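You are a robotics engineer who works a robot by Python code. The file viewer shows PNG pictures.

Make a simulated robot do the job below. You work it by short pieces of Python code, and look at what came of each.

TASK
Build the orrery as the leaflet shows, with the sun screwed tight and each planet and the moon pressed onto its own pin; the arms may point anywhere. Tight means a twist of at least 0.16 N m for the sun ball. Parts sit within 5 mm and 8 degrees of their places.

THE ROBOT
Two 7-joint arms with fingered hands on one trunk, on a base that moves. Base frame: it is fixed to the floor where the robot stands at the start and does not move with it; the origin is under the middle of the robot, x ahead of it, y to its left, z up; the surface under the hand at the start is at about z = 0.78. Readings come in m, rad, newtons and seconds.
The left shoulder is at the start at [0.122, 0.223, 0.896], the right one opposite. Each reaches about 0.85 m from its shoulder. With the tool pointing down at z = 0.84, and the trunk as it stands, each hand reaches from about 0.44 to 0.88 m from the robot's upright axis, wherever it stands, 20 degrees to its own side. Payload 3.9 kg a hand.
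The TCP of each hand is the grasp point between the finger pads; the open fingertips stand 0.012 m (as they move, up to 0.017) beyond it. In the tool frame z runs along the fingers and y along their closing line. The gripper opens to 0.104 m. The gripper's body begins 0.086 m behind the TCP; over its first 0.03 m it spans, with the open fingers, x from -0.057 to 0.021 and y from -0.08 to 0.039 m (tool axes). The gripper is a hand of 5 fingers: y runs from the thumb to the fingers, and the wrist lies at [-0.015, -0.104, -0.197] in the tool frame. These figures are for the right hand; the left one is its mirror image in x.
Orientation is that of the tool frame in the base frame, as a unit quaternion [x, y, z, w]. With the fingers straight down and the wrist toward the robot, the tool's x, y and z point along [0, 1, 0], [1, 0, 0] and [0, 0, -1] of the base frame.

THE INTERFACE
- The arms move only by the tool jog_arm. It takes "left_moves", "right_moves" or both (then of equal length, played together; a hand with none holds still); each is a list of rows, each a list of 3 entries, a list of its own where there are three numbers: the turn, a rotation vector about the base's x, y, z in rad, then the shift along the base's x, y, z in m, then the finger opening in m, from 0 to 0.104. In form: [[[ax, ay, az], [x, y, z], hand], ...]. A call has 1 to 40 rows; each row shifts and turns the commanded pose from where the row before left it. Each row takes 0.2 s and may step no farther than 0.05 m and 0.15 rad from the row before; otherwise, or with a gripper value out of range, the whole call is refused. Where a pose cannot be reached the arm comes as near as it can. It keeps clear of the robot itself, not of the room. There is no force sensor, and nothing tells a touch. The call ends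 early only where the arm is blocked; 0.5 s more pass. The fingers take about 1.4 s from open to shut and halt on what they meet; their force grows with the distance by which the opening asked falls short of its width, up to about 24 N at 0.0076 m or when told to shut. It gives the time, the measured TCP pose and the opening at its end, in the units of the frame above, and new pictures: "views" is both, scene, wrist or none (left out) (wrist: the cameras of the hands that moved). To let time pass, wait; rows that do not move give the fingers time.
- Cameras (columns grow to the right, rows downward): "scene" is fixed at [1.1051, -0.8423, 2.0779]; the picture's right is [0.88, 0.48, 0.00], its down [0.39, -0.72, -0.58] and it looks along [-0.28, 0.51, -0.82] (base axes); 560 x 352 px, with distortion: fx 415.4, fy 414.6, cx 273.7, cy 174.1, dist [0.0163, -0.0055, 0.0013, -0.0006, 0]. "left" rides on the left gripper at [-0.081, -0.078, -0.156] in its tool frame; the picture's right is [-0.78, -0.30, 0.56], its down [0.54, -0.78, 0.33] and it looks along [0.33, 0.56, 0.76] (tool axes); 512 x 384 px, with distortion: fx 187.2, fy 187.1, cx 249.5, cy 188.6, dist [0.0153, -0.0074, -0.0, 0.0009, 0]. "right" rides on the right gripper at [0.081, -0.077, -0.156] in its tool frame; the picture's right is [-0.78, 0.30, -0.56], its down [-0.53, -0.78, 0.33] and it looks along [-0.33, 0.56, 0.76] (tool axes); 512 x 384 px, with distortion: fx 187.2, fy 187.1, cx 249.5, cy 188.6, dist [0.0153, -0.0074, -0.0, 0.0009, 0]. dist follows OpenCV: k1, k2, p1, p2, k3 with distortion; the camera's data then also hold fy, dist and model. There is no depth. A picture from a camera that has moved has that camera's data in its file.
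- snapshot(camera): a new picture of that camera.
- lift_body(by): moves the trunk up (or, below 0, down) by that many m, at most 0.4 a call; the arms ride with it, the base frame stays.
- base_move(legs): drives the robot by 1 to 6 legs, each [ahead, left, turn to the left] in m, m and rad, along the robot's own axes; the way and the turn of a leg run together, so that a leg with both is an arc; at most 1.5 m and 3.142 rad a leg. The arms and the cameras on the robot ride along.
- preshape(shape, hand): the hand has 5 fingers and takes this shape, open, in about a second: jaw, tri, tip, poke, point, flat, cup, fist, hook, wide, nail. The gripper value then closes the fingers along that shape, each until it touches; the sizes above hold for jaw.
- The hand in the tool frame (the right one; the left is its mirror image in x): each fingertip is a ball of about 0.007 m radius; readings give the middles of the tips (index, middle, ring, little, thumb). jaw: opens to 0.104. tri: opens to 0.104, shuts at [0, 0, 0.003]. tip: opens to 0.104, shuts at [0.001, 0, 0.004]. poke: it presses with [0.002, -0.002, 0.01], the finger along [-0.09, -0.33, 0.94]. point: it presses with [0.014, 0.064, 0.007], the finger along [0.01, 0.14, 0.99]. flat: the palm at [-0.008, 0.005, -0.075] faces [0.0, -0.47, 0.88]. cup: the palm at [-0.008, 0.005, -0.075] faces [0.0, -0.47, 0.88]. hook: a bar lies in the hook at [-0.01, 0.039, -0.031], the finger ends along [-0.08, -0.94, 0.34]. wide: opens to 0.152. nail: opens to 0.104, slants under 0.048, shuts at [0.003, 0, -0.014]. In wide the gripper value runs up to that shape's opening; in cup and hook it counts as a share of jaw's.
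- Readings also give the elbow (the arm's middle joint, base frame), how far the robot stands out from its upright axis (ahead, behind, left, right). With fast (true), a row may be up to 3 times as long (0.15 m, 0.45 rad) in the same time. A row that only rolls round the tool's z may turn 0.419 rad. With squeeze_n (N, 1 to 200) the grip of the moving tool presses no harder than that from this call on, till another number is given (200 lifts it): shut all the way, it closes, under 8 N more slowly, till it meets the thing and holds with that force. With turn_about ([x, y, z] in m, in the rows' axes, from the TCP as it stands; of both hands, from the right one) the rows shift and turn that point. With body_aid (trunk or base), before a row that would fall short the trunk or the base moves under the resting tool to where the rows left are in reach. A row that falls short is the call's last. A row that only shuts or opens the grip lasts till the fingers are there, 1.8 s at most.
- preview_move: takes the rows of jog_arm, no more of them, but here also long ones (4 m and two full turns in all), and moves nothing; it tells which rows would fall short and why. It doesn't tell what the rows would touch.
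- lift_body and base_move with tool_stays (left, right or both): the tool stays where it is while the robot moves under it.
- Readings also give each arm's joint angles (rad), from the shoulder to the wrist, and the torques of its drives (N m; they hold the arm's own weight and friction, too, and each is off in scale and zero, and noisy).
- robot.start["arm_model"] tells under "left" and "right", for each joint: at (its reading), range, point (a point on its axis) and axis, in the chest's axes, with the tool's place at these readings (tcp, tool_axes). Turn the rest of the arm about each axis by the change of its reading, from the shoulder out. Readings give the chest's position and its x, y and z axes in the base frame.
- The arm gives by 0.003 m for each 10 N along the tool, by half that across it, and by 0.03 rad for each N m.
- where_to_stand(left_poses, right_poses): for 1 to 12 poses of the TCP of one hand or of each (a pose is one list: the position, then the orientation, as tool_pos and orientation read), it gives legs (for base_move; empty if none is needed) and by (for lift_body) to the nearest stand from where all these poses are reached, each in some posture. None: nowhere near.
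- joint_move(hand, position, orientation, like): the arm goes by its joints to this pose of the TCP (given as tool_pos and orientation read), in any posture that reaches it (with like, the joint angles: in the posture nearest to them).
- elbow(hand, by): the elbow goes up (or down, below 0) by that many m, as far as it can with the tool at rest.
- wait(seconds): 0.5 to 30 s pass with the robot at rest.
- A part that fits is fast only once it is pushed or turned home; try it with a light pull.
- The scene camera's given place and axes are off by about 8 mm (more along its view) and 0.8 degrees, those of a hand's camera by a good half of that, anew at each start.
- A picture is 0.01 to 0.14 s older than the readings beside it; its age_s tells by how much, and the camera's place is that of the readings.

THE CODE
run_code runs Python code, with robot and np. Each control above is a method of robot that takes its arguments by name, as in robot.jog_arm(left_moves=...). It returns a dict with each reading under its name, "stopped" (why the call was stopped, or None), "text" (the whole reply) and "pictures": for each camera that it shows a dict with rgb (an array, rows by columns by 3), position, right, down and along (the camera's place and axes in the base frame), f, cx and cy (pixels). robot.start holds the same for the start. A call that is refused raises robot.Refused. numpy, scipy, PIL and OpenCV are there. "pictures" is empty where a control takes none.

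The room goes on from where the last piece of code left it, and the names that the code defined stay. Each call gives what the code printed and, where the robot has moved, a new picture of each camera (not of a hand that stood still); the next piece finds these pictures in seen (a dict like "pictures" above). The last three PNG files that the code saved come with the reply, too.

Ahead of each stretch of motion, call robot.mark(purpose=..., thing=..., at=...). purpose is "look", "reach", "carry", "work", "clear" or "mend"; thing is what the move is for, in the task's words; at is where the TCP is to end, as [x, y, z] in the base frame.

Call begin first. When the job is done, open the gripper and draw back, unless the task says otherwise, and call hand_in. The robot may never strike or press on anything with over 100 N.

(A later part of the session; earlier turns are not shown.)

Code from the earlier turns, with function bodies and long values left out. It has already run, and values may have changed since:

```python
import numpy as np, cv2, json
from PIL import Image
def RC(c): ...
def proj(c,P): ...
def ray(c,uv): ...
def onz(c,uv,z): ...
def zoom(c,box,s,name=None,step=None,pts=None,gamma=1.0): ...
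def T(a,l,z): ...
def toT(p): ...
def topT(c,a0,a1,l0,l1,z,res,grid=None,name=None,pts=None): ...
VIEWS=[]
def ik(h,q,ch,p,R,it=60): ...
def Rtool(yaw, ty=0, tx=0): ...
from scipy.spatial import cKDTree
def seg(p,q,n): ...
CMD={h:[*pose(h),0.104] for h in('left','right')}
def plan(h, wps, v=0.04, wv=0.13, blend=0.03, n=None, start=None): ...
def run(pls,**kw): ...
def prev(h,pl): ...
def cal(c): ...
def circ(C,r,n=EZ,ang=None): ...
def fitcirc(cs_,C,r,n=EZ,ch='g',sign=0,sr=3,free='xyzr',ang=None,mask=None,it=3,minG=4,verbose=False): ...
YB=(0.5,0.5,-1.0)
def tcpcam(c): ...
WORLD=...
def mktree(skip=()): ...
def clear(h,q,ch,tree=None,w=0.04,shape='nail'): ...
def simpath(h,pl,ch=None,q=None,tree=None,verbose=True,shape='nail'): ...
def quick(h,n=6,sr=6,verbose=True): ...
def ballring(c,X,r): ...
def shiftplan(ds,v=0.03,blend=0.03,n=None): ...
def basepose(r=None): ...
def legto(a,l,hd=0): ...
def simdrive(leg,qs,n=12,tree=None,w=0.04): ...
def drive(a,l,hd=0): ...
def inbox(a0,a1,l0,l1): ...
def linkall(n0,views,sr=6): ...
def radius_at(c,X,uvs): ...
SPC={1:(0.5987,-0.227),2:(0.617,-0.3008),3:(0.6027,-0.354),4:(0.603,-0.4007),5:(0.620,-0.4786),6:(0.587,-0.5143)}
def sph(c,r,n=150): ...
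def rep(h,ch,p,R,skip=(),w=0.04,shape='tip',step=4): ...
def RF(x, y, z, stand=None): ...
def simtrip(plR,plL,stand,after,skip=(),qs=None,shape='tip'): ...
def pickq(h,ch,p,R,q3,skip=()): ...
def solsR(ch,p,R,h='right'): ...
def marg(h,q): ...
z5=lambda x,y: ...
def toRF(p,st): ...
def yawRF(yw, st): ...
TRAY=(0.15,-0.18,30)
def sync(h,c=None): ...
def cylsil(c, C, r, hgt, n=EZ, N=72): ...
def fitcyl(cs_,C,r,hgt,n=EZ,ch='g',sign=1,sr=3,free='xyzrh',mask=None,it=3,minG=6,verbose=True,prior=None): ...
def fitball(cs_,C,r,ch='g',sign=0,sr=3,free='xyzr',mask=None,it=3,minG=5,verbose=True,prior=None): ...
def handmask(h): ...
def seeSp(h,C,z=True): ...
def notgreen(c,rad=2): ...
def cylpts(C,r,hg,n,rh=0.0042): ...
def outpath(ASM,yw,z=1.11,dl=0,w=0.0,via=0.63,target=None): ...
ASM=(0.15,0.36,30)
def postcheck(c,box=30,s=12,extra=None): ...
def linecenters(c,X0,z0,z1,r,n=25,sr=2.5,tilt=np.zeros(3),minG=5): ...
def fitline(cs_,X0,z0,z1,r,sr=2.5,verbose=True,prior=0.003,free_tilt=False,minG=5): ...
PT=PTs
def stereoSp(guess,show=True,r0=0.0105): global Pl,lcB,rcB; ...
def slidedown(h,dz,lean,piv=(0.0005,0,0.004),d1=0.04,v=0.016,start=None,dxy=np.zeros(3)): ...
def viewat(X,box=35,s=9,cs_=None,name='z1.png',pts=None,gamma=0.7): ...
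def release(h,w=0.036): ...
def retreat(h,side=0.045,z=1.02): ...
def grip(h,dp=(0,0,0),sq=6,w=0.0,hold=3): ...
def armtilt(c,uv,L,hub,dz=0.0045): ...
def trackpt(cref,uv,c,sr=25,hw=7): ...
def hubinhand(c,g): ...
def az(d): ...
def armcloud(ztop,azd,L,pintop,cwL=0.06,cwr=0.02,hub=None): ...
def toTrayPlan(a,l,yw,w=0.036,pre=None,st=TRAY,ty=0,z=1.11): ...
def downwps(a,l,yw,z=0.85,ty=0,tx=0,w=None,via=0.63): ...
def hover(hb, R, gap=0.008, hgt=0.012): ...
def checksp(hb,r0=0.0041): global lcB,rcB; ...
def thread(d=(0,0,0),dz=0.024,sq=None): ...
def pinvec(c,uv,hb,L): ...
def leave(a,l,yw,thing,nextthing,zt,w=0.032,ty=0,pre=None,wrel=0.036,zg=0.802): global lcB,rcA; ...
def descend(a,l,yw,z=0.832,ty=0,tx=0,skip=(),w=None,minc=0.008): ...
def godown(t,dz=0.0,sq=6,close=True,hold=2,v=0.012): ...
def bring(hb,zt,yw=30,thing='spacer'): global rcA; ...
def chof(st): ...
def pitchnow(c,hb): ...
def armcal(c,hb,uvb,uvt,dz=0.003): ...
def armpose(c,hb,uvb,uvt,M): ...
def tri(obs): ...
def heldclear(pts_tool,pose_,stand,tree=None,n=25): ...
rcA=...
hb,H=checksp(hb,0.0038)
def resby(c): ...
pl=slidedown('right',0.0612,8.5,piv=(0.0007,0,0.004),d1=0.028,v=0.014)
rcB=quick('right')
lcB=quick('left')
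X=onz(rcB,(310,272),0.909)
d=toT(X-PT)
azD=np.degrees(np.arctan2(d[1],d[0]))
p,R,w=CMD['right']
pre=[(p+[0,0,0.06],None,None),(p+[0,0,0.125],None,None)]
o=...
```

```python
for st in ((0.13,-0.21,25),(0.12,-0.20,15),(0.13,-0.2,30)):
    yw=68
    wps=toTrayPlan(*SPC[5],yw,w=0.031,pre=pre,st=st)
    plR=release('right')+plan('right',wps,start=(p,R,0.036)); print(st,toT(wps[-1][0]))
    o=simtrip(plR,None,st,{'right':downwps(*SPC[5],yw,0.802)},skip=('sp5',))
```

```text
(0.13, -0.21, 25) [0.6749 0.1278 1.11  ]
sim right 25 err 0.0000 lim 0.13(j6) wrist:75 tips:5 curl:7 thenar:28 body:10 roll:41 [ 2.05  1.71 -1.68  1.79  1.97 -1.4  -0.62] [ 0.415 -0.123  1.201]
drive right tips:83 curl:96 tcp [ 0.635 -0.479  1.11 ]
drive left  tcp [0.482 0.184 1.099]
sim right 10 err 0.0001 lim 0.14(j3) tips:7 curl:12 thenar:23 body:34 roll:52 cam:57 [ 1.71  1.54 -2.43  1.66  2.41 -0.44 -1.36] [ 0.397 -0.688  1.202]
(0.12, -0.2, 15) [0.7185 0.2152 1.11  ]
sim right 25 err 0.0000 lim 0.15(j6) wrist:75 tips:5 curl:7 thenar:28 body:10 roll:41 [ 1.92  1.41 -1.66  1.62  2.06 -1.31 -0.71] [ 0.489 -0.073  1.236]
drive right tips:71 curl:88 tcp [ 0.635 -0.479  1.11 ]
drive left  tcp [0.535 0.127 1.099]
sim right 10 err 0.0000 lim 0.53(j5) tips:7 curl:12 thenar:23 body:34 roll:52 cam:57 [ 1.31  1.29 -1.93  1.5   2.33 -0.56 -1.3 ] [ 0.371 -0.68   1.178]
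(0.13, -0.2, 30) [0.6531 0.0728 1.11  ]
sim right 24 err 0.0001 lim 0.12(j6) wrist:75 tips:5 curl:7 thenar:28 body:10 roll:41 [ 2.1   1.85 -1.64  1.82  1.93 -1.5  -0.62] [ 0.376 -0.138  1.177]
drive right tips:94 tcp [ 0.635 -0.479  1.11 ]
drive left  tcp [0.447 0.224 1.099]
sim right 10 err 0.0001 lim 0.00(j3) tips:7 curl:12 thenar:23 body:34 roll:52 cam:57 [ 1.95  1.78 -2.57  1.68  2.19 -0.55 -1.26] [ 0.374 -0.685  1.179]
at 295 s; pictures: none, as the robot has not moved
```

```python
TRAY2=(0.12,-0.20,15)
def leave(a,l,yw,thing,nextthing,zt,w=0.032,ty=0,pre=None,wrel=0.036,zg=0.802,st=TRAY,dry=False,skip=()):
    p,R,_=CMD['right']
    wps=toTrayPlan(a,l,yw,w=w,ty=ty,pre=pre,st=st)
    plR=release('right',wrel)+plan('right',wps,start=(p,R,wrel))
    if dry:
        simpath('right',plR,tree=mktree(('post',)+tuple(skip)),shape='tip'); prev('right',plR); return
    robot.mark(purpose='clear',thing=thing,at=[float(x) for x in wps[-1][0]])
    r=run({'right':plR},squeeze_n=200)
    if r['stopped']: raise Exception('stopped')
    global lcB,rcA
    lcB=quick('left')
    if zt:
        o=fitcirc([lcB],np.r_[PT[:2],zt],0.0108,sign=-1,free='z',sr=3,verbose=True)
        viewat(np.r_[PT[:2],zt],60,7,cs_=[lcB],name='z3.png')
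    robot.mark(purpose='reach',thing=nextthing,at=[float(x) for x in T(a,l,zg)])
    r=drive(*st)
    if r['stopped']: raise Exception('stopped')
    rcA=quick('right'); sync('right',rcA)
leave(*SPC[5],68,'Earth arm','spacer',0.912,w=0.031,pre=pre,st=TRAY2,dry=True)
leave(*SPC[5],68,'Earth arm','spacer',0.912,w=0.031,pre=pre,st=TRAY2)
pl=plan('right',[(T(0.625,SPC[5][1],0.90),Rtool(68),None),(T(*SPC[5],0.835),None,None)]); simpath('right',pl,shape='tip')
r=run({'right':pl})
rcB,C,t=seeSp('right',T(*SPC[5],0.8012))
```

```text
sim right 25 err 0.0000 lim 0.15(j6) wrist:75 tips:5 curl:19 thenar:53 body:11 roll:41 [ 1.92  1.41 -1.66  1.62  2.06 -1.31 -0.71] [ 0.489 -0.073  1.236]
every row is in reach
right T [0.7194 0.2166 1.1107] err mm [0.9 1.4 0.7] rot [-0.004 -0.001 -0.   ] w 0.0294 J [1.998, 1.405, -1.742, 1.628, 2.059, -1.3, -0.705] elb [ 0.495 -0.074  1.237]
["right joints allow a turn about the tool's z of: [3.665, -2.269]"]
t 302.0 chest [0.2025, 0.3029, 1.2128]
loc 60 med 0.12 [ 0.7  1.2  1.   0.3 -1.8 -0.7]
circ [0.6659 0.6032 0.9116] r 0.0108 tilt [0. 0.] n [63] med 0.10
leg [-0.239 -0.503 -0.256] now [ 0.1261 -0.1983  0.    ] hd 15.8 None
left [0.5428 0.1285 1.0977] err [ 6.1 -5.1  0.9] [ 0.    -0.002 -0.   ] 0.03
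right [ 0.6457 -0.4742  1.1095] err [ 0.8 -4.4 -0.5] [-0.002  0.001 -0.004] 0.0294
t 305.6 chest [0.0519, -0.2259, 1.213]
loc 25 med 0.09 [-0.3 -2.1  1.6  0.5  0.2  0.4]
sim right 9 err 0.0000 lim 0.53(j3) tips:14 curl:30 thenar:49 body:63 cam:55 [ 1.48  1.37 -2.04  1.61  2.24 -0.59 -1.17] [ 0.365 -0.694  1.195]
right T [ 0.6224 -0.4786  0.8355] err mm [ 2.4 -0.   0.5] rot [-0.001  0.003 -0.   ] w 0.0294 J [1.454, 1.386, -1.97, 1.625, 2.189, -0.618, -1.131] elb [ 0.362 -0.695  1.188]
["right joints allow a turn about the tool's z of: [0.175, -2.443]"]
t 308.0 chest [0.0522, -0.2254, 1.2073]
few 0
circ [ 0.6221 -0.4774  0.8012] r 0.0041 tilt [0. 0.] n [34] med 0.33
in tool [-0.0006  0.0028  0.0339] tcp [ 0.6206 -0.4796  0.8351] tips [ 0.0005  0.0232  0.0038  0.0003 -0.0241  0.0029]
at 308 s; pictures: scene, right, left, z3.png, z1.png
```

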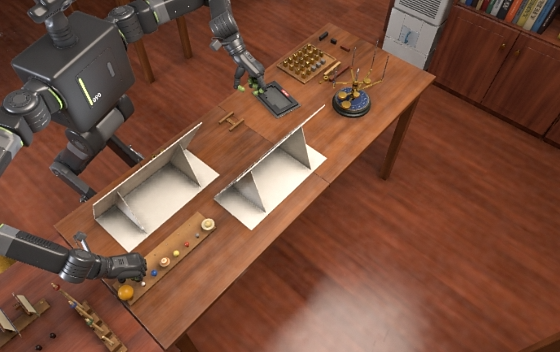

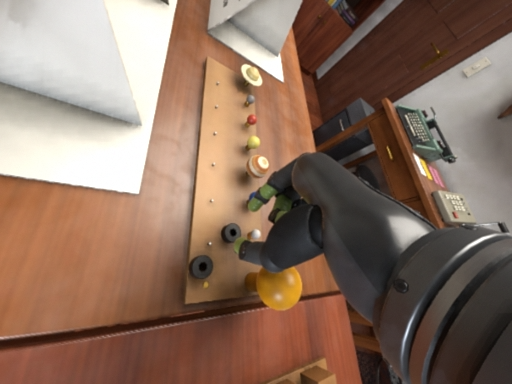

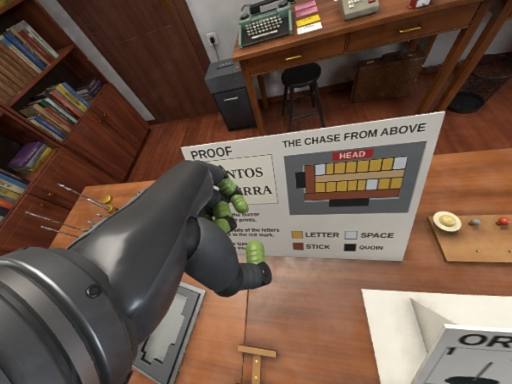

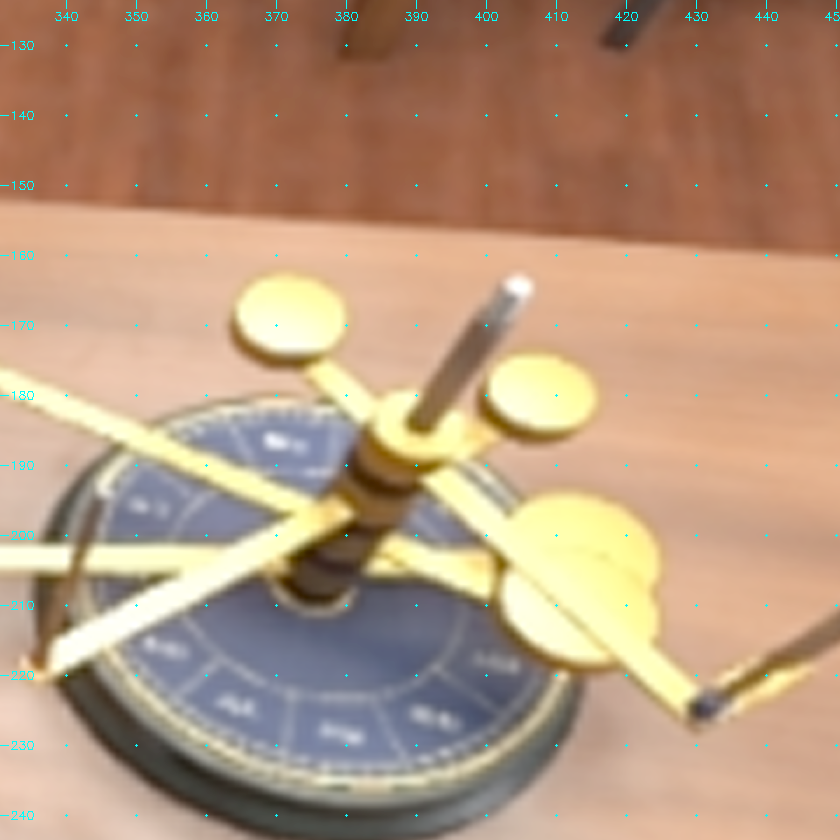

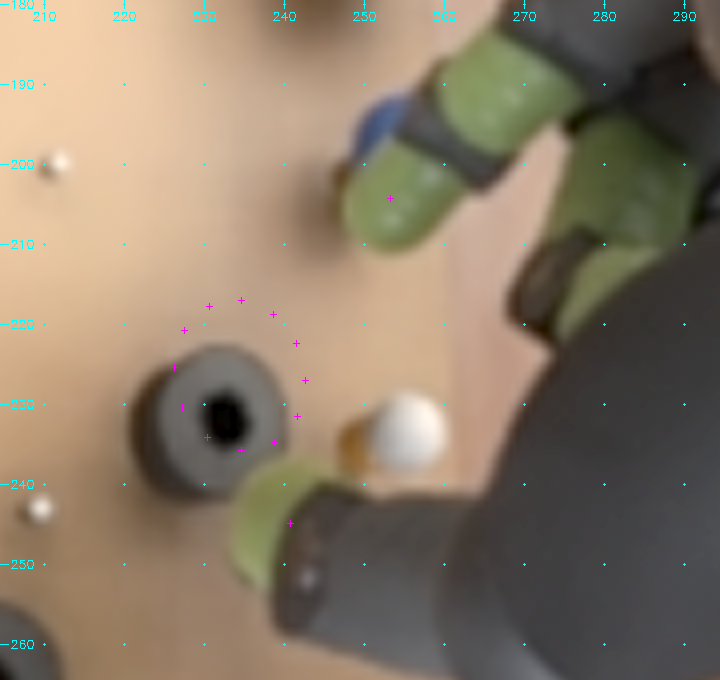

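```python
def onzc(c,uv,z):
    cc=cal(c); d=ray(cc,uv); return cc['position']+d*(z-cc['position'][2])/d[2]
C=fitcirc([rcB],onzc(rcB,(232.6,231.8),0.8012),0.0041,sign=1,free='xy',sr=2,verbose=True)[0]
p,R=tcpcam(rcB); t=(C-p)@R; print(t)
o=fitcirc([rcA],C,0.0041,sign=1,free='xy',sr=2,verbose=True)
viewat(C,70,4.5,cs_=[rcA,rcB],pts=circ(C,0.0107)[0][::6])
sun=T(0.646,-0.5315,0.828)
o=fitball([rcA,rcB],sun,0.025,ch=YB,sr=6) if False else None
pl=[(p+R@np.array([t[0],t[1],t[2]]),R,0.031)]
simpath('right',pl,shape='tip',tree=mktree(('sp5',)));
```

```text
circ [ 0.6195 -0.4842  0.8012] r 0.0041 tilt [0. 0.] n [72] med 0.10
[-0.0007 -0.0045  0.0339]
circ [ 0.6194 -0.4824  0.8012] r 0.0041 tilt [0. 0.] n [72] med 0.02
sim right 1 err 0.0001 lim 0.56(j5) tips:5 curl:7 thenar:22 body:31 roll:52 cam:76 [ 1.36  1.33 -1.97  1.55  2.31 -0.56 -1.27] [ 0.372 -0.688  1.177]
at 308 s; pictures: z1.png
```

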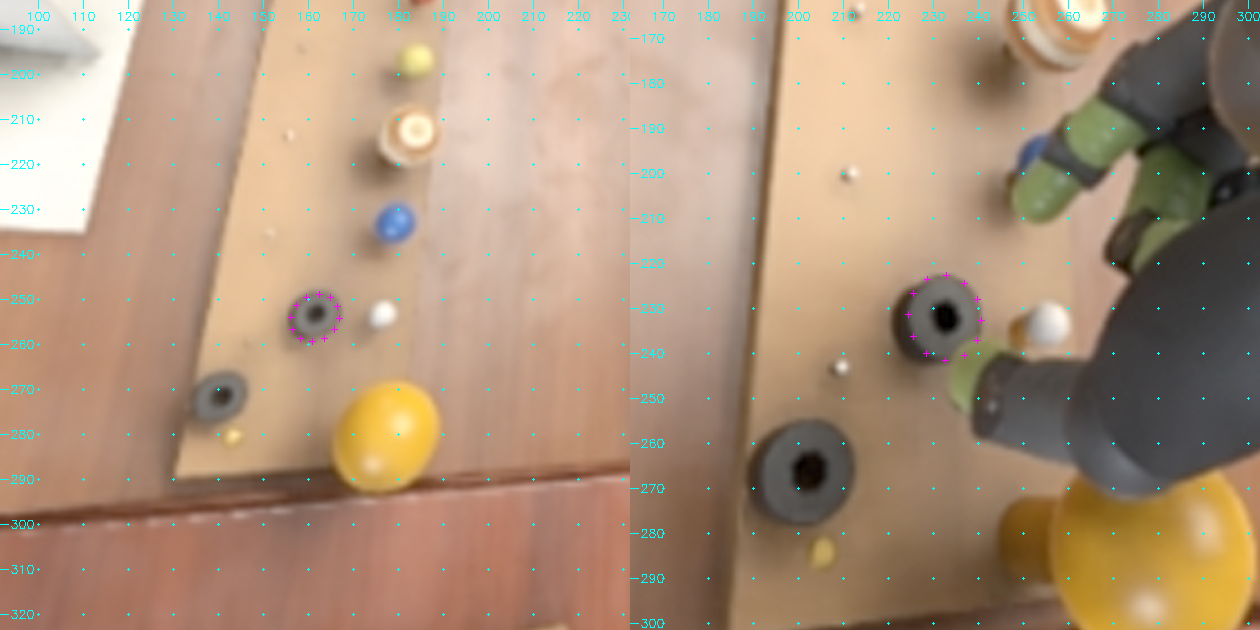

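```python
vA5,vB5=rcA,rcB
r=godown(t+np.array([0.0,0.0003,0]),-0.0005)
rc2,C2,t2=seeSp('right',C); vC5=rc2
```

```text
right T [ 0.6216 -0.4822  0.8028] err mm [2.6 0.6 1.2] rot [-0.001  0.003 -0.   ] w 0.0146 J [1.347, 1.34, -1.953, 1.559, 2.283, -0.559, -1.25] elb [ 0.37  -0.687  1.177]
["right joints allow a turn about the tool's z of: [0.175, -2.443]"]
t 311.1 chest [0.0523, -0.2254, 1.2073]
few 0
circ [ 0.6192 -0.4857  0.8012] r 0.0041 tilt [0. 0.] n [72] med 0.20
in tool [-0.0008 -0.0016  0.001 ] tcp [ 0.619  -0.4839  0.8022] tips [-0.0005  0.0126  0.0037  0.     -0.0179  0.0024]
at 311 s; pictures: scene, right, z1.png
```

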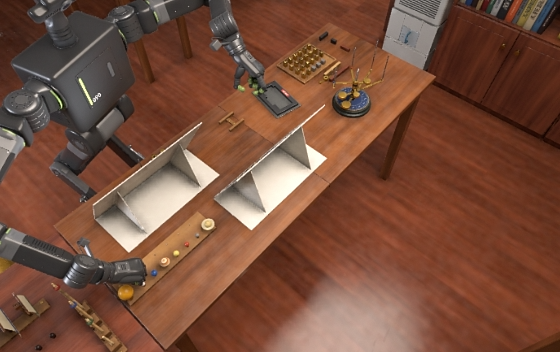

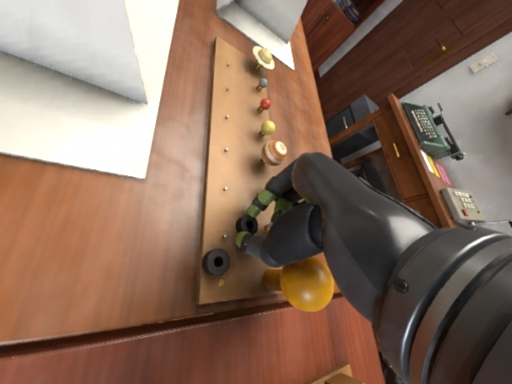

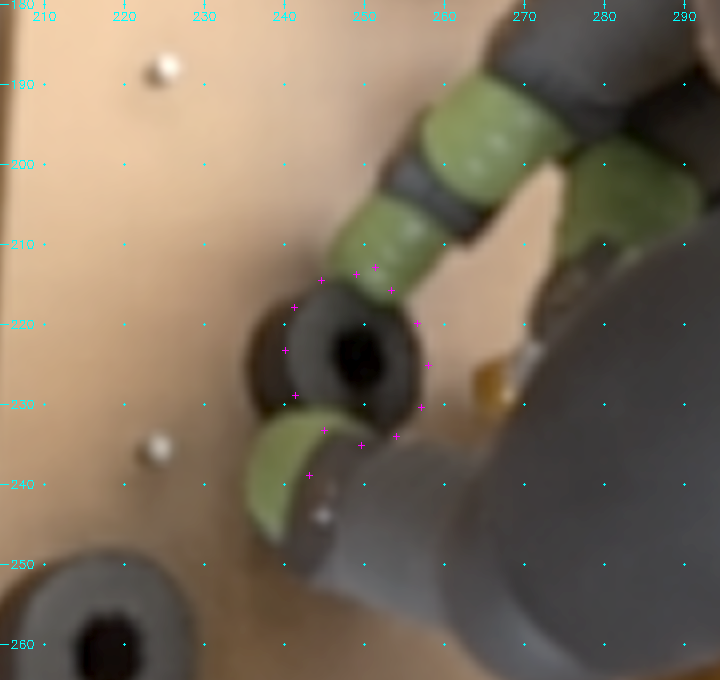

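```python
WORLD.pop('sp5'); OT=mktree()
ch=chof(ASM); q0=np.array([1.57,0.39,-1.55,1.55,0.95,-1.34,1.22])
for yw in (0,15,30,60,75):
    for ln in (14,):
        s0=(PT+[0,0,0.02],Rtool(yw),0.0); q,e=ik('right',q0,ch,s0[0],s0[1],100)
        pl=[(PT+[0,0,-0.003],Rtool(yw),0.02)]; pl+=slidedown('right',0.048,ln,d1=0.03,start=pl[-1]); pl+=[(pl[-1][0],pl[-1][1],0.036)]
        print(yw,ln,end=' '); simpath('right',pl,ch=ch,q=q,tree=mktree(('post',)),shape='tip')
        print('   pins only',{k:int(v*1000) for k,v in clear('right',ik('right',q,ch,pl[-1][0],pl[-1][1],50)[0],ch,cKDTree(np.vstack([v[v[:,2]>0.93] for k,v in WORLD.items() if k in 'ACED'])),0.036,'tip').items() if v<0.06})
```

```text
0 14 sim right 9 err 0.0001 lim 0.39(j6) wrist:72 tips:7 curl:35 thenar:28 body:17 roll:23 [ 1.38  0.37 -1.59  1.56  0.7  -1.4   1.9 ] [0.588 0.24  1.143]
   pins only {'tips': 40, 'curl': 35, 'thenar': 28, 'body': 17, 'roll': 23}
15 14 sim right 9 err 0.0000 lim 0.55(j6) wrist:71 tips:6 curl:38 thenar:22 body:24 roll:24 [ 1.37  0.45 -1.57  1.59  0.73 -1.21  1.64] [0.593 0.214 1.142]
   pins only {'tips': 33, 'curl': 51, 'thenar': 22, 'body': 24, 'roll': 24}
30 14 sim right 9 err 0.0002 lim 0.72(j6) fore:79 wrist:69 tips:4 curl:38 thenar:21 body:34 roll:25 [ 1.36  0.5  -1.54  1.57  0.84 -1.02  1.32] [0.594 0.195 1.14 ]
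   pins only {'tips': 33, 'thenar': 21, 'body': 34, 'roll': 25}
60 14 sim right 9 err 0.0001 lim 0.89(j2) tips:6 curl:38 thenar:30 body:51 roll:46 [ 1.35  0.52 -1.49  1.39  1.35 -0.81  0.43] [0.594 0.188 1.139]
   pins only {'tips': 41, 'thenar': 30, 'body': 51, 'roll': 46}
75 14 sim right 9 err 0.0001 lim 0.88(j2) fore:74 tips:8 curl:36 thenar:39 body:63 roll:61 [ 1.34  0.47 -1.44  1.23  1.64 -0.87 -0.07] [0.592 0.204 1.135]
   pins only {'tips': 49, 'thenar': 39}
at 311 s; pictures: none, as the robot has not moved
```

```python
def outpath(ASM,yw,z=1.11,via=0.635,target=None,R1=None):
    p=toT(CMD['right'][0]); tg=np.r_[PT[:2],z] if target is None else target
    a=max(via,p[0]) if p[1]>-0.46 else p[0]
    return plan('right',[(T(p[0],p[1],p[2]+0.03),None,None),(T(a,p[1],max(0.90,p[2]+0.06)),None,None),(T(max(via,p[0]),p[1],z-0.02),None,None),(RF(*toRF(tg,ASM)),Rtool(yawRF(yw,ASM)) if R1 is None else R1,None)],blend=0.03)
plR=outpath(ASM,50); o=simtrip(plR,None,ASM,{'right':[(PT+[0,0,0.02],Rtool(50),None)]})
hb,H=bring(t2+np.array([0,0,0.0005]),0.925,yw=50)
```

```text
sim right 19 err 0.0001 lim 0.61(j3) tips:17 curl:16 thenar:35 body:47 roll:69 cam:57 [ 1.94  0.44 -1.77  1.49  1.45 -1.06  0.79] [ 0.51  -0.449  1.308]
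drive right tips:71 curl:89 tcp [0.666 0.603 1.11 ]
drive left  tcp [0.47  0.778 1.099]
sim right 5 err 0.0000 lim 0.68(j3) tips:20 curl:42 thenar:67 [ 1.77  0.44 -1.88  1.54  1.22 -0.9   0.95] [0.595 0.218 1.256]
sim right 19 err 0.0001 lim 0.61(j3) tips:17 curl:16 thenar:35 body:47 roll:69 cam:57 [ 1.94  0.44 -1.77  1.49  1.45 -1.06  0.79] [ 0.51  -0.449  1.308]
drive right tips:71 curl:89 tcp [0.666 0.603 1.11 ]
drive left  tcp [0.47  0.778 1.099]
sim right 5 err 0.0000 lim 0.68(j3) tips:20 curl:42 thenar:67 [ 1.77  0.44 -1.88  1.54  1.22 -0.9   0.95] [0.595 0.218 1.256]
right T [ 0.6878 -0.0887  1.1101] err mm [2.  0.6 0.1] rot [0.    0.    0.001] w 0.0158 J [1.977, 0.436, -1.815, 1.504, 1.478, -1.035, 0.798] elb [ 0.509 -0.449  1.318]
["right joints allow a turn about the tool's z of: [1.92, -1.571]"]
t 316.2 chest [0.0532, -0.2224, 1.207]
in hand [-0.0007  0.0002  0.0015] 0.0158
leg [0.24  0.506 0.248] now [0.1489 0.3558 0.    ] hd 30.3 None
left [0.4723 0.775  1.0988] err [ 9.3 -5.3  2. ] [ 0.002 -0.003 -0.003] 0.03
right [0.6685 0.5986 1.1114] err [ 5.2 -3.5  1.4] [0.    0.    0.001] 0.0156
t 319.6 chest [0.2081, 0.3022, 1.206]
loc 26 med 0.12 [-0.2  0.   1.  -0.6  1.2  2.7]
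right T [0.6665 0.6067 0.9963] err mm [ 1.3  3.3 -0.1] rot [-0.003  0.004  0.   ] w 0.0154 J [1.784, 0.419, -1.901, 1.541, 1.227, -0.894, 0.972] elb [0.597 0.221 1.262]
["right joints allow a turn about the tool's z of: [2.094, -1.745]"]
t 321.0 chest [0.2083, 0.3026, 1.2098]
loc 33 med 0.10 [ 1.  -0.   0.7  0.4  1.4 -3.2]
loc 62 med 0.10 [ 0.4  0.3  0.3 -0.1 -0.4 -5.2]
in hand [-0.0014 -0.0002  0.0015] hole-tip [-0.0006  0.0018  0.0197] cmd-cam [ 0.0008 -0.0026  0.0003]
at 321 s; pictures: scene, right, left, z1.png
```

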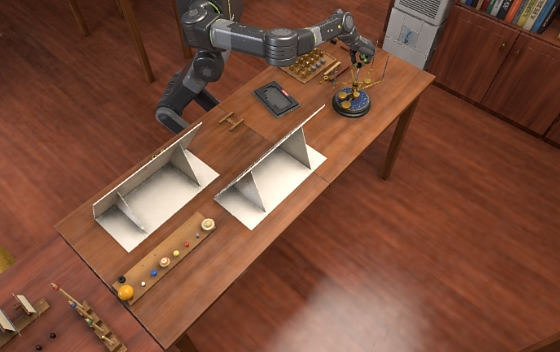

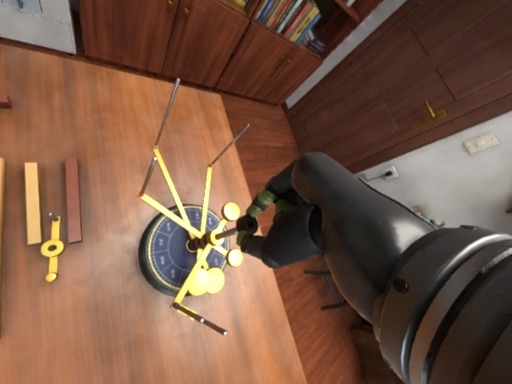

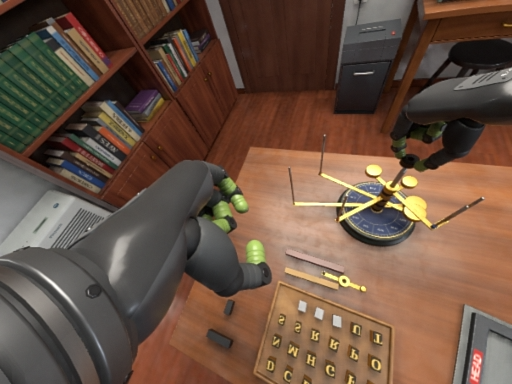

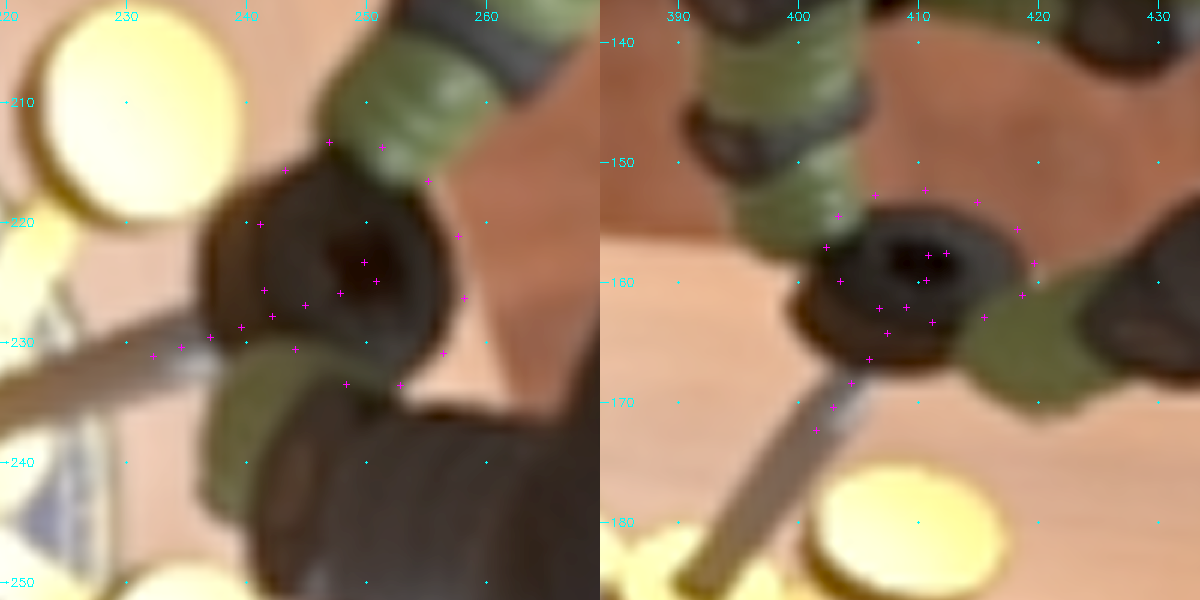

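```python
p,R,w=CMD['right']; d=T(0.0005,-0.0022,0)
r=run({'right':[(p+d+[0,0,-0.003],R,w)]})
hb,H=checksp(hb)
```

```text
right T [0.6655 0.6058 0.9936] err mm [-0.2  4.5  0.2] rot [-0.003  0.004  0.   ] w 0.0154 J [1.78, 0.424, -1.902, 1.545, 1.22, -0.892, 0.976] elb [0.599 0.218 1.262]
["right joints allow a turn about the tool's z of: [2.094, -1.745]"]
t 321.6 chest [0.2083, 0.3025, 1.2098]
loc 30 med 0.08 [ 1.2 -0.5 -0.5 -0.3  2.2  1.2]
loc 58 med 0.10 [ 0.5 -0.1  0.1 -0.5 -1.  -4.7]
in hand [-0.0015 -0.0001  0.0015] hole-tip [-0.0002 -0.0003  0.0172] cmd-cam [ 0.001  -0.0027 -0.0002]
at 322 s; pictures: scene, z1.png
```

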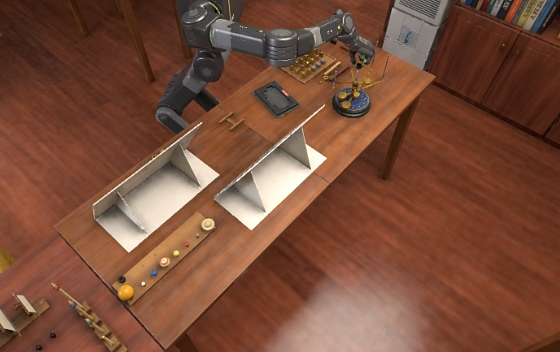

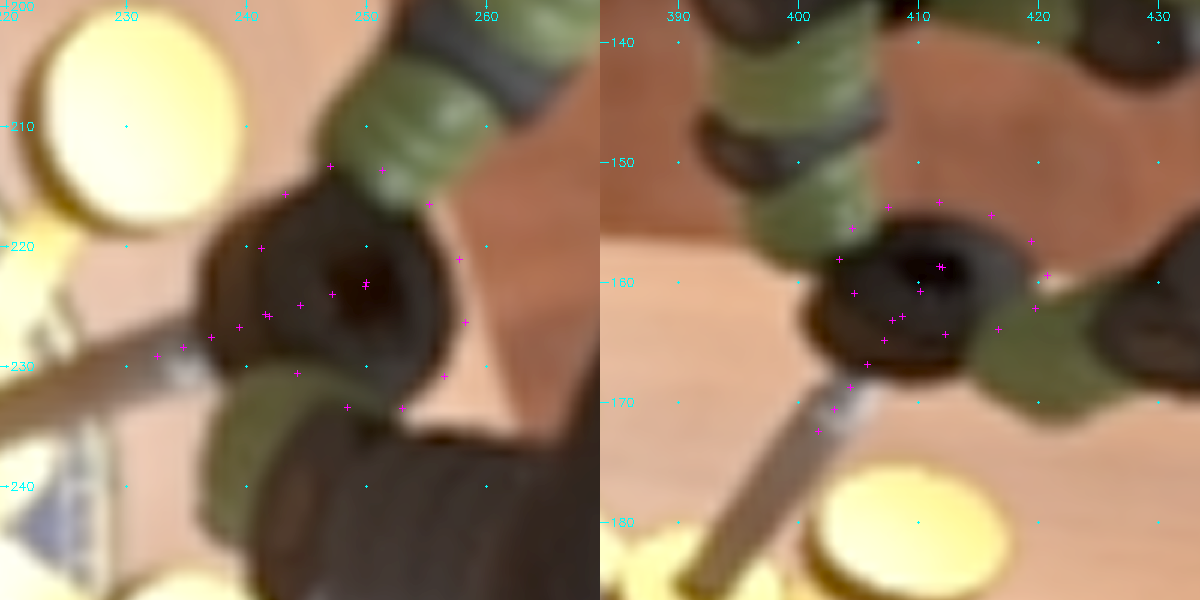

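```python
r=thread(T(0,-0.0002,0),0.021)
hb_,H=checksp(hb)
```

```text
right T [0.6664 0.6039 0.9737] err mm [0.7 2.8 1.3] rot [-0.003  0.004  0.   ] w 0.0153 J [1.737, 0.419, -1.923, 1.536, 1.169, -0.855, 1.002] elb [0.596 0.221 1.253]
["right joints allow a turn about the tool's z of: [2.094, -1.745]"]
t 322.9 chest [0.2078, 0.3036, 1.2147]
loc 38 med 0.08 [ 0.8 -1.1 -1.3  0.8  0.4 -1. ]
loc 59 med 0.09 [ 0.3  0.   0.1 -0.4 -0.5 -5.1]
in hand [-0.0021 -0.0003  0.0015] hole-tip [ 0.0009 -0.0016 -0.0017] cmd-cam [ 0.0004 -0.0021 -0.0023]
at 323 s; pictures: scene, right, z1.png
```

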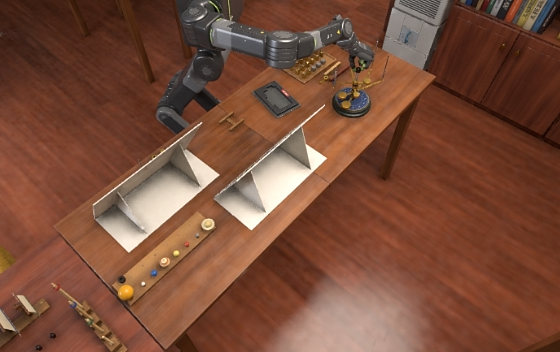

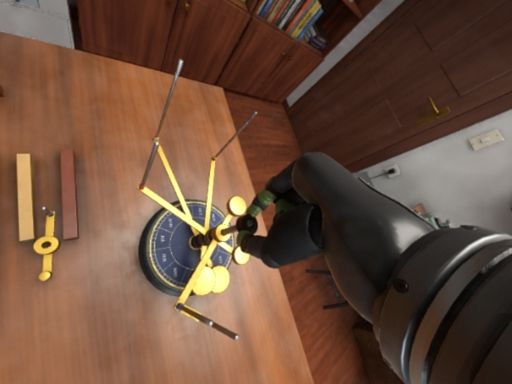

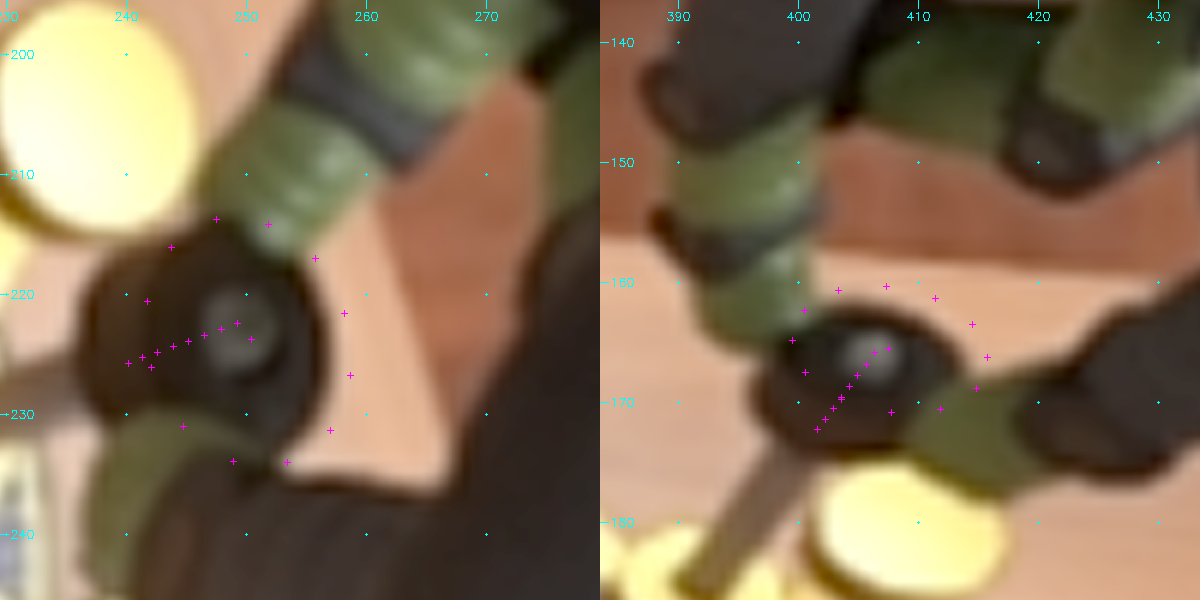

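```python
pl=slidedown('right',0.0485,14,d1=0.028,v=0.014,piv=(-0.0005,0,0.004))
simpath('right',pl,tree=mktree(('post','base')),shape='tip')
r=run({'right':pl})
rcB=quick('right'); lcB=quick('left')
viewat(np.r_[PT[:2],0.92],30,10,pts=circ(np.r_[PT[:2],0.9245],0.0107)[0][::6])
XB=T(0.272,-0.145,0.7925); L_=[]
for c in VIEWS:
    if c['cam']=='scene' or 'dv' not in c: continue
    cc=cal(c); uv=proj(cc,XB); d=np.linalg.norm(cc['position']-XB)
    if 20<uv[0]<490 and 20<uv[1]<365 and (XB-cc['position'])@cc['along']>0.1 and toT(cc['position'])[0]<0.54 and cc['position'][2]>1.0: L_.append((round(d,2),c['id'],c['cam'],np.round(uv).tolist()))
print(sorted(L_)[:12])
```

```text
sim right 7 err 0.0000 lim 0.65(j3) wrist:77 tips:7 curl:38 thenar:31 body:45 roll:38 [ 1.58  0.51 -1.89  1.47  1.27 -0.61  0.9 ] [0.602 0.196 1.207]
right T [0.6673 0.6032 0.9254] err mm [0.9 2.8 1.5] rot [0.001 0.005 0.001] w 0.0148 J [1.59, 0.508, -1.861, 1.477, 1.279, -0.646, 0.892] elb [0.606 0.193 1.199]
["right joints allow a turn about the tool's z of: [2.094, -0.175]"]
t 324.7 chest [0.2083, 0.3022, 1.2062]
loc 34 med 0.07 [ 0.3  0.1  0.3  0.8  0.4 -0.6]
loc 63 med 0.11 [ 0.   0.   0.2 -0.2  0.  -5.2]
[(np.float64(0.51), 147, 'right', [341.0, 234.0]), (np.float64(0.66), 2, 'right', [62.0, 323.0])]
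at 325 s; pictures: scene, right, z1.png
```

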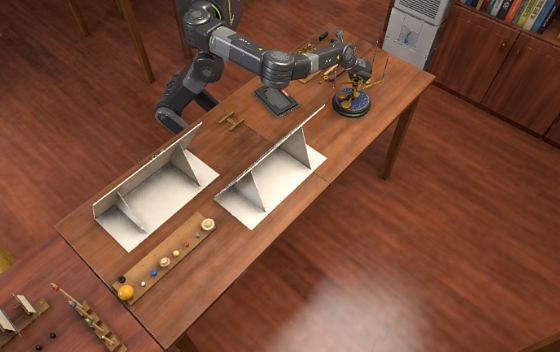

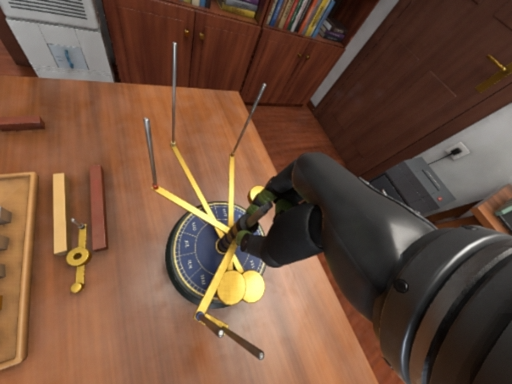

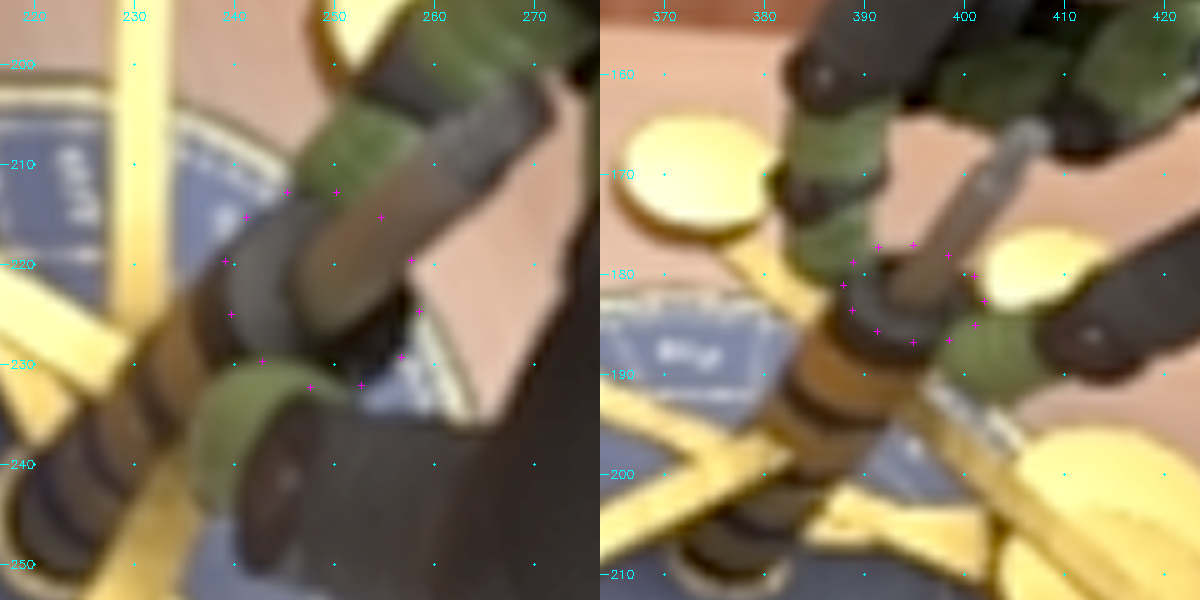

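```python
L_=[]
for c in VIEWS:
    if c['cam']=='scene': continue
    cc=cal(c); uv=proj(cc,XB); d=np.linalg.norm(cc['position']-XB)
    if 10<uv[0]<500 and 10<uv[1]<375 and (XB-cc['position'])@cc['along']>0.1 and cc['position'][2]>1.2 and d<0.7: L_.append((round(float(d),2),c['id'],c['cam'],np.round(uv).tolist(),'dv' in c))
print(sorted(L_)[:16])
ids=[x[1] for x in sorted(L_,key=lambda x:-x[1]) if x[4]][:4]
ims=[topT(cal(VIEWS[i]),0.22,0.36,-0.26,-0.06,0.7925,0.0004,0.02) for i in ids]
Image.fromarray(np.vstack([np.hstack(ims[:2]),np.hstack(ims[2:4])])).save('z1.png'); print(ids)
```

```text
[(0.58, 40, 'right', [43.0, 127.0], True), (0.6, 76, 'right', [71.0, 109.0], True), (0.61, 103, 'right', [18.0, 103.0], True), (0.63, 136, 'right', [51.0, 89.0], True), (0.66, 2, 'right', [62.0, 323.0], True)]
[136, 103, 76, 40]
at 325 s; pictures: z1.png
```

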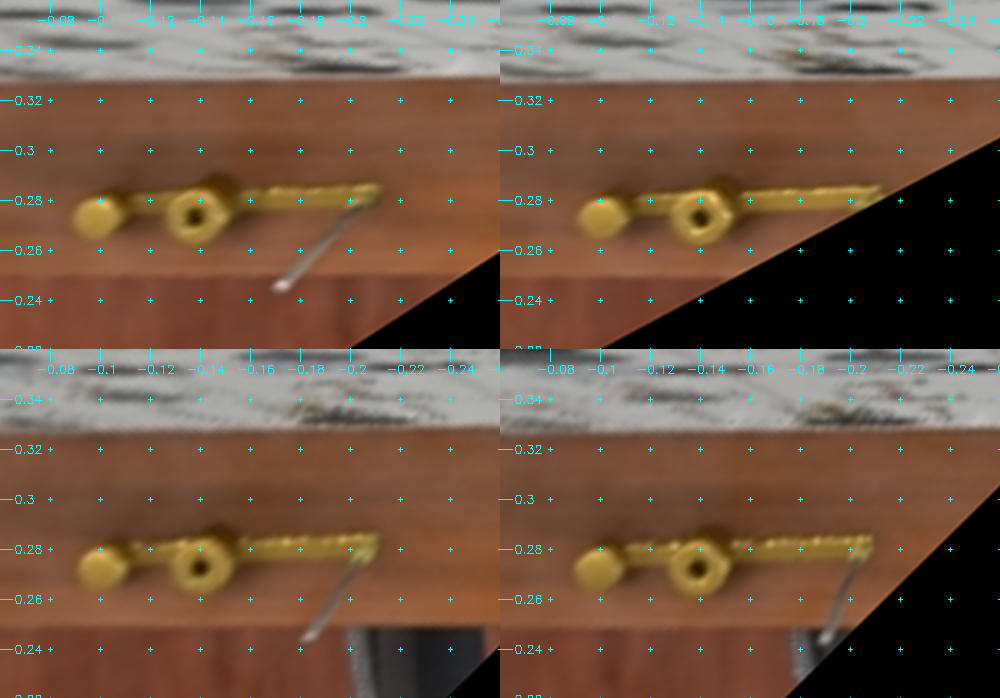

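```python
HB=T(0.274,-0.140,0.7925)
WORLD['B']=np.vstack([seg(T(0.277,-0.203,0.785),T(0.277,-0.203,0.85),20),circ(T(0.274,-0.10,0.793),0.01)[0][::6]]); OT=mktree()
p,R,w=CMD['right']
pre=[(p+[0,0,0.05],None,None),(p+[0,0,0.10],None,None)]
for SB,yw in (((-0.05,0.2,-25),30),((-0.10,0.15,-15),30),((-0.14,0.08,0),30),((-0.08,0.25,-30),30)):
    tg=RF(*toRF(np.r_[HB[:2],1.03],SB)); print(SB,np.round(toRF(HB,SB),2),np.round(toT(tg),3),round(yawRF(yw,SB)))
    wps=pre+[(tg,Rtool(yawRF(yw,SB)),None)]
    plR=release('right')+plan('right',wps,start=(p,R,0.036))
    ch,q,o=simtrip(plR,None,SB,{'right':[(HB+[0,0,0.07],Rtool(yw),None),(HB,None,None)]})
```

```text
(-0.05, 0.2, -25) [ 0.44 -0.17  0.79] [0.613 0.429 1.03 ] 85
sim right 11 err 0.0000 lim 0.52(j4) wrist:77 tips:5 curl:9 thenar:24 body:21 roll:38 [ 1.81  1.04 -1.77  1.99  1.69 -0.87 -0.03] [0.569 0.025 1.243]
drive right tips:37 curl:24 thenar:59 body:53 roll:88 tcp [ 0.274 -0.14   1.03 ]
drive left  tcp [0.478 0.175 1.099]
sim right 8 err 0.0000 lim 0.52(j4) tips:15 curl:17 thenar:46 body:30 roll:55 [ 1.36  0.89 -1.97  1.75  1.26 -0.39  0.03] [-0.04  -0.321  1.148]
(-0.1, 0.15, -15) [ 0.44 -0.18  0.79] [0.618 0.418 1.03 ] 75
sim right 10 err 0.0000 lim 0.46(j4) wrist:77 tips:5 curl:9 thenar:24 body:21 roll:38 [ 1.86  1.07 -1.83  2.06  1.54 -0.86  0.23] [0.562 0.014 1.249]
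drive right tips:46 curl:26 thenar:69 body:55 roll:92 tcp [ 0.274 -0.14   1.03 ]
drive left  tcp [0.424 0.217 1.099]
sim right 8 err 0.0000 lim 0.46(j4) tips:15 curl:17 thenar:46 body:30 roll:55 [ 1.35  0.92 -1.98  1.82  0.92 -0.43  0.48] [-0.011 -0.366  1.149]
(-0.14, 0.08, 0) [ 0.41 -0.22  0.79] [0.617 0.375 1.03 ] 60
sim right 11 err 0.0000 lim 0.31(j4) wrist:77 tips:5 curl:9 thenar:24 body:21 roll:38 [ 1.94  1.2  -1.9   2.2   1.34 -0.93  0.57] [ 0.539 -0.023  1.247]
drive right tips:54 curl:32 thenar:83 body:59 tcp [ 0.274 -0.14   1.03 ]
drive left  tcp [0.349 0.28  1.099]
sim right 8 err 0.0000 lim 0.31(j4) tips:15 curl:17 thenar:46 body:30 roll:55 [ 1.34  1.03 -2.01  1.95  0.53 -0.54  1.  ] [ 0.05  -0.418  1.153]
(-0.08, 0.25, -30) [ 0.5  -0.16  0.79] [0.663 0.47  1.03 ] 90
sim right 11 err 0.0000 lim 0.70(j3) wrist:77 tips:5 curl:9 thenar:24 body:21 roll:38 [ 1.72  0.87 -1.68  1.69  1.83 -0.92 -0.3 ] [0.59  0.076 1.233]
drive right tips:22 curl:15 thenar:49 body:52 roll:83 tcp [ 0.274 -0.14   1.03 ]
drive left  tcp [0.444 0.179 1.099]
sim right 8 err 0.0000 lim 0.76(j3) tips:15 curl:17 thenar:46 body:30 roll:55 [ 1.28  0.75 -1.8   1.46  1.72 -0.51 -0.51] [-0.075 -0.254  1.126]
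at 325 s; pictures: none, as the robot has not moved
```

```python
SB=(-0.10,0.15,-15); ywB=30
tg=RF(*toRF(np.r_[HB[:2],1.085],SB))
wps=pre+[(tg,Rtool(yawRF(ywB,SB)),None)]
plR=release('right')+plan('right',wps,start=(p,R,0.036))
ch,q,o=simtrip(plR,None,SB,{'right':[(HB+[0,0,0.07],Rtool(ywB),None),(HB,None,None)]})
robot.mark(purpose='clear',thing='spacer',at=[float(x) for x in tg])
r=run({'right':plR},squeeze_n=200)
assert not r['stopped']
robot.mark(purpose='reach',thing='Venus arm',at=[float(x) for x in HB])
r=drive(*SB)
rcA=quick('right'); sync('right',rcA)
HB2=fitcirc([rcA],HB,0.0108,sign=0,free='xy',sr=4,verbose=True)[0]
viewat(HB2,50,7,cs_=[rcA],pts=circ(HB2,0.0108)[0][::6])
```

```text
sim right 10 err 0.0000 lim 0.49(j4) wrist:77 tips:5 curl:9 thenar:24 body:21 roll:38 [ 1.95  1.06 -1.75  2.03  1.67 -0.98  0.2 ] [0.559 0.014 1.265]
drive right tips:72 curl:76 tcp [ 0.274 -0.14   1.085]
drive left  tcp [0.424 0.217 1.099]
sim right 9 err 0.0000 lim 0.46(j4) tips:15 curl:17 thenar:46 body:30 roll:55 [ 1.34  0.92 -1.97  1.82  0.92 -0.43  0.48] [-0.011 -0.366  1.147]
right T [0.6195 0.422  1.0861] err mm [1.5 4.  1.1] rot [-0.004 -0.001 -0.001] w 0.0354 J [1.951, 1.049, -1.756, 2.026, 1.656, -0.976, 0.216] elb [0.566 0.019 1.268]
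["right joints allow a turn about the tool's z of: [3.142, -3.142]"]
t 329.1 chest [0.2073, 0.3008, 1.2068]
leg [-0.281 -0.175 -0.791] now [-0.0962  0.155   0.    ] hd -16.1 None
left [0.4306 0.2125 1.0977] err [ 2.7 -7.1  0.9] [-0.003  0.001  0.   ] 0.03
right [ 0.2775 -0.1386  1.084 ] err [ 5.6  3.7 -1. ] [-0.004  0.001  0.005] 0.0354
t 331.8 chest [-0.0764, 0.1796, 1.2071]
loc 197 med 0.04 [-0.9  0.4  0.4  2.   3.2  2. ]
circ [ 0.2721 -0.1403  0.7925] r 0.0108 tilt [0. 0.] n [72] med 0.10
at 332 s; pictures: scene, right, left, z1.png
```

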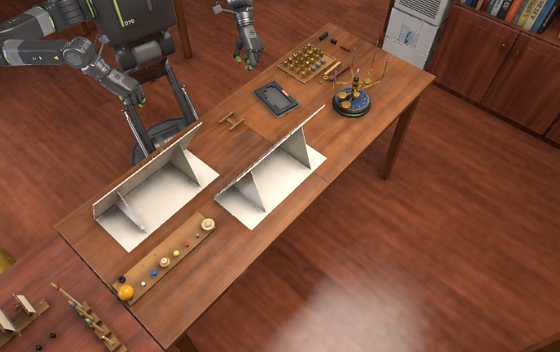

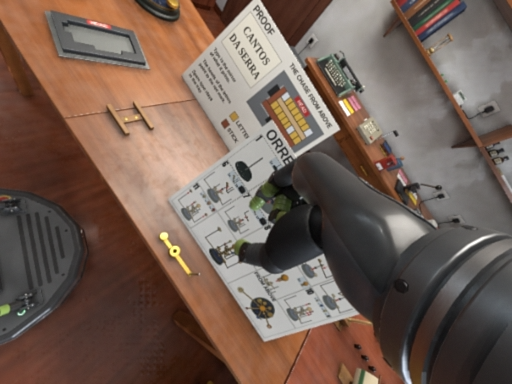

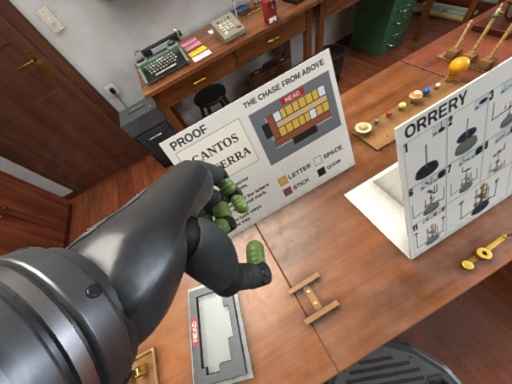

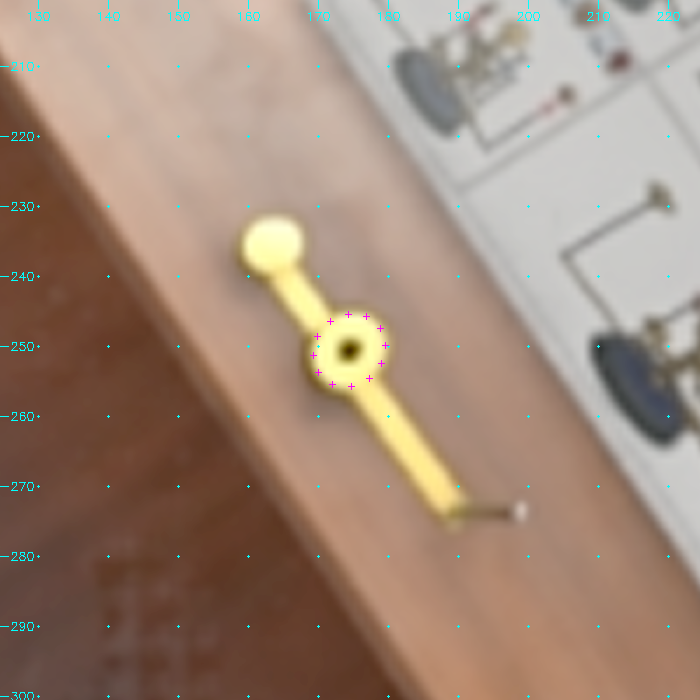

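```python
lcB=quick('left')
o=fitcirc([rcA,lcB],HB2,0.0038,sign=1,free='xyz',sr=2,verbose=True)
R=Rtool(ywB); tgt=HB2+R@np.array([0.0006,0,0])
pl=plan('right',[(tgt+T(-0.005,0,0.10),R,0.034),(tgt+[0,0,0.02],None,None)],v=0.04)
pl+=[(tgt+[0,0,z],R,0.034) for z in (0.012,0.007,0.004)]
simpath('right',pl,shape='tip')
r=run({'right':pl})
rcB=quick('right')
H2=fitcirc([rcB],HB2,0.0038,sign=1,free='xy',sr=4,verbose=True)[0]
p,R=tcpcam(rcB); t=(H2-p)@R; print(t, rcB['tips'][[0,4]])
o=fitcirc([rcA,rcB,lcB],H2,0.0038,sign=1,free='xyz',sr=2,verbose=True)
viewat(H2,45,8,cs_=[rcB],pts=circ(H2,0.0108)[0][::6])
```

```text
loc 199 med 0.06 [ 2.2  0.2 -2.   0.7 -4.4 -0.3]
circ [ 0.2718 -0.1408  0.7928] r 0.0038 tilt [0. 0.] n [72, 72] med 0.14
sim right 12 err 0.0002 lim 0.44(j4) tips:13 curl:16 thenar:48 body:33 roll:60 [ 1.35  0.93 -1.97  1.83  0.94 -0.43  0.45] [-0.016 -0.365  1.15 ]
right T [ 0.2714 -0.1406  0.7973] err mm [-0.4 -0.8  0.8] rot [-0.002  0.004 -0.004] w 0.0354 J [1.333, 0.932, -1.941, 1.836, 0.929, -0.457, 0.456] elb [-0.019 -0.366  1.146]
["right joints allow a turn about the tool's z of: [2.793, 0.0]"]
t 334.5 chest [-0.0785, 0.1797, 1.2083]
loc 44 med 0.07 [ 1.1 -0.3  0.   1.1 -0.3  0.4]
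circ [ 0.2721 -0.1405  0.7925] r 0.0038 tilt [0. 0.] n [72] med 0.16
[-0.0013  0.0007  0.0056] [[ 0.0004  0.0242  0.0043]
 [ 0.0001 -0.0262  0.0026]]
circ [ 0.2718 -0.1405  0.7931] r 0.0038 tilt [0. 0.] n [72, 72, 72] med 0.20
at 334 s; pictures: scene, right, z1.png
```

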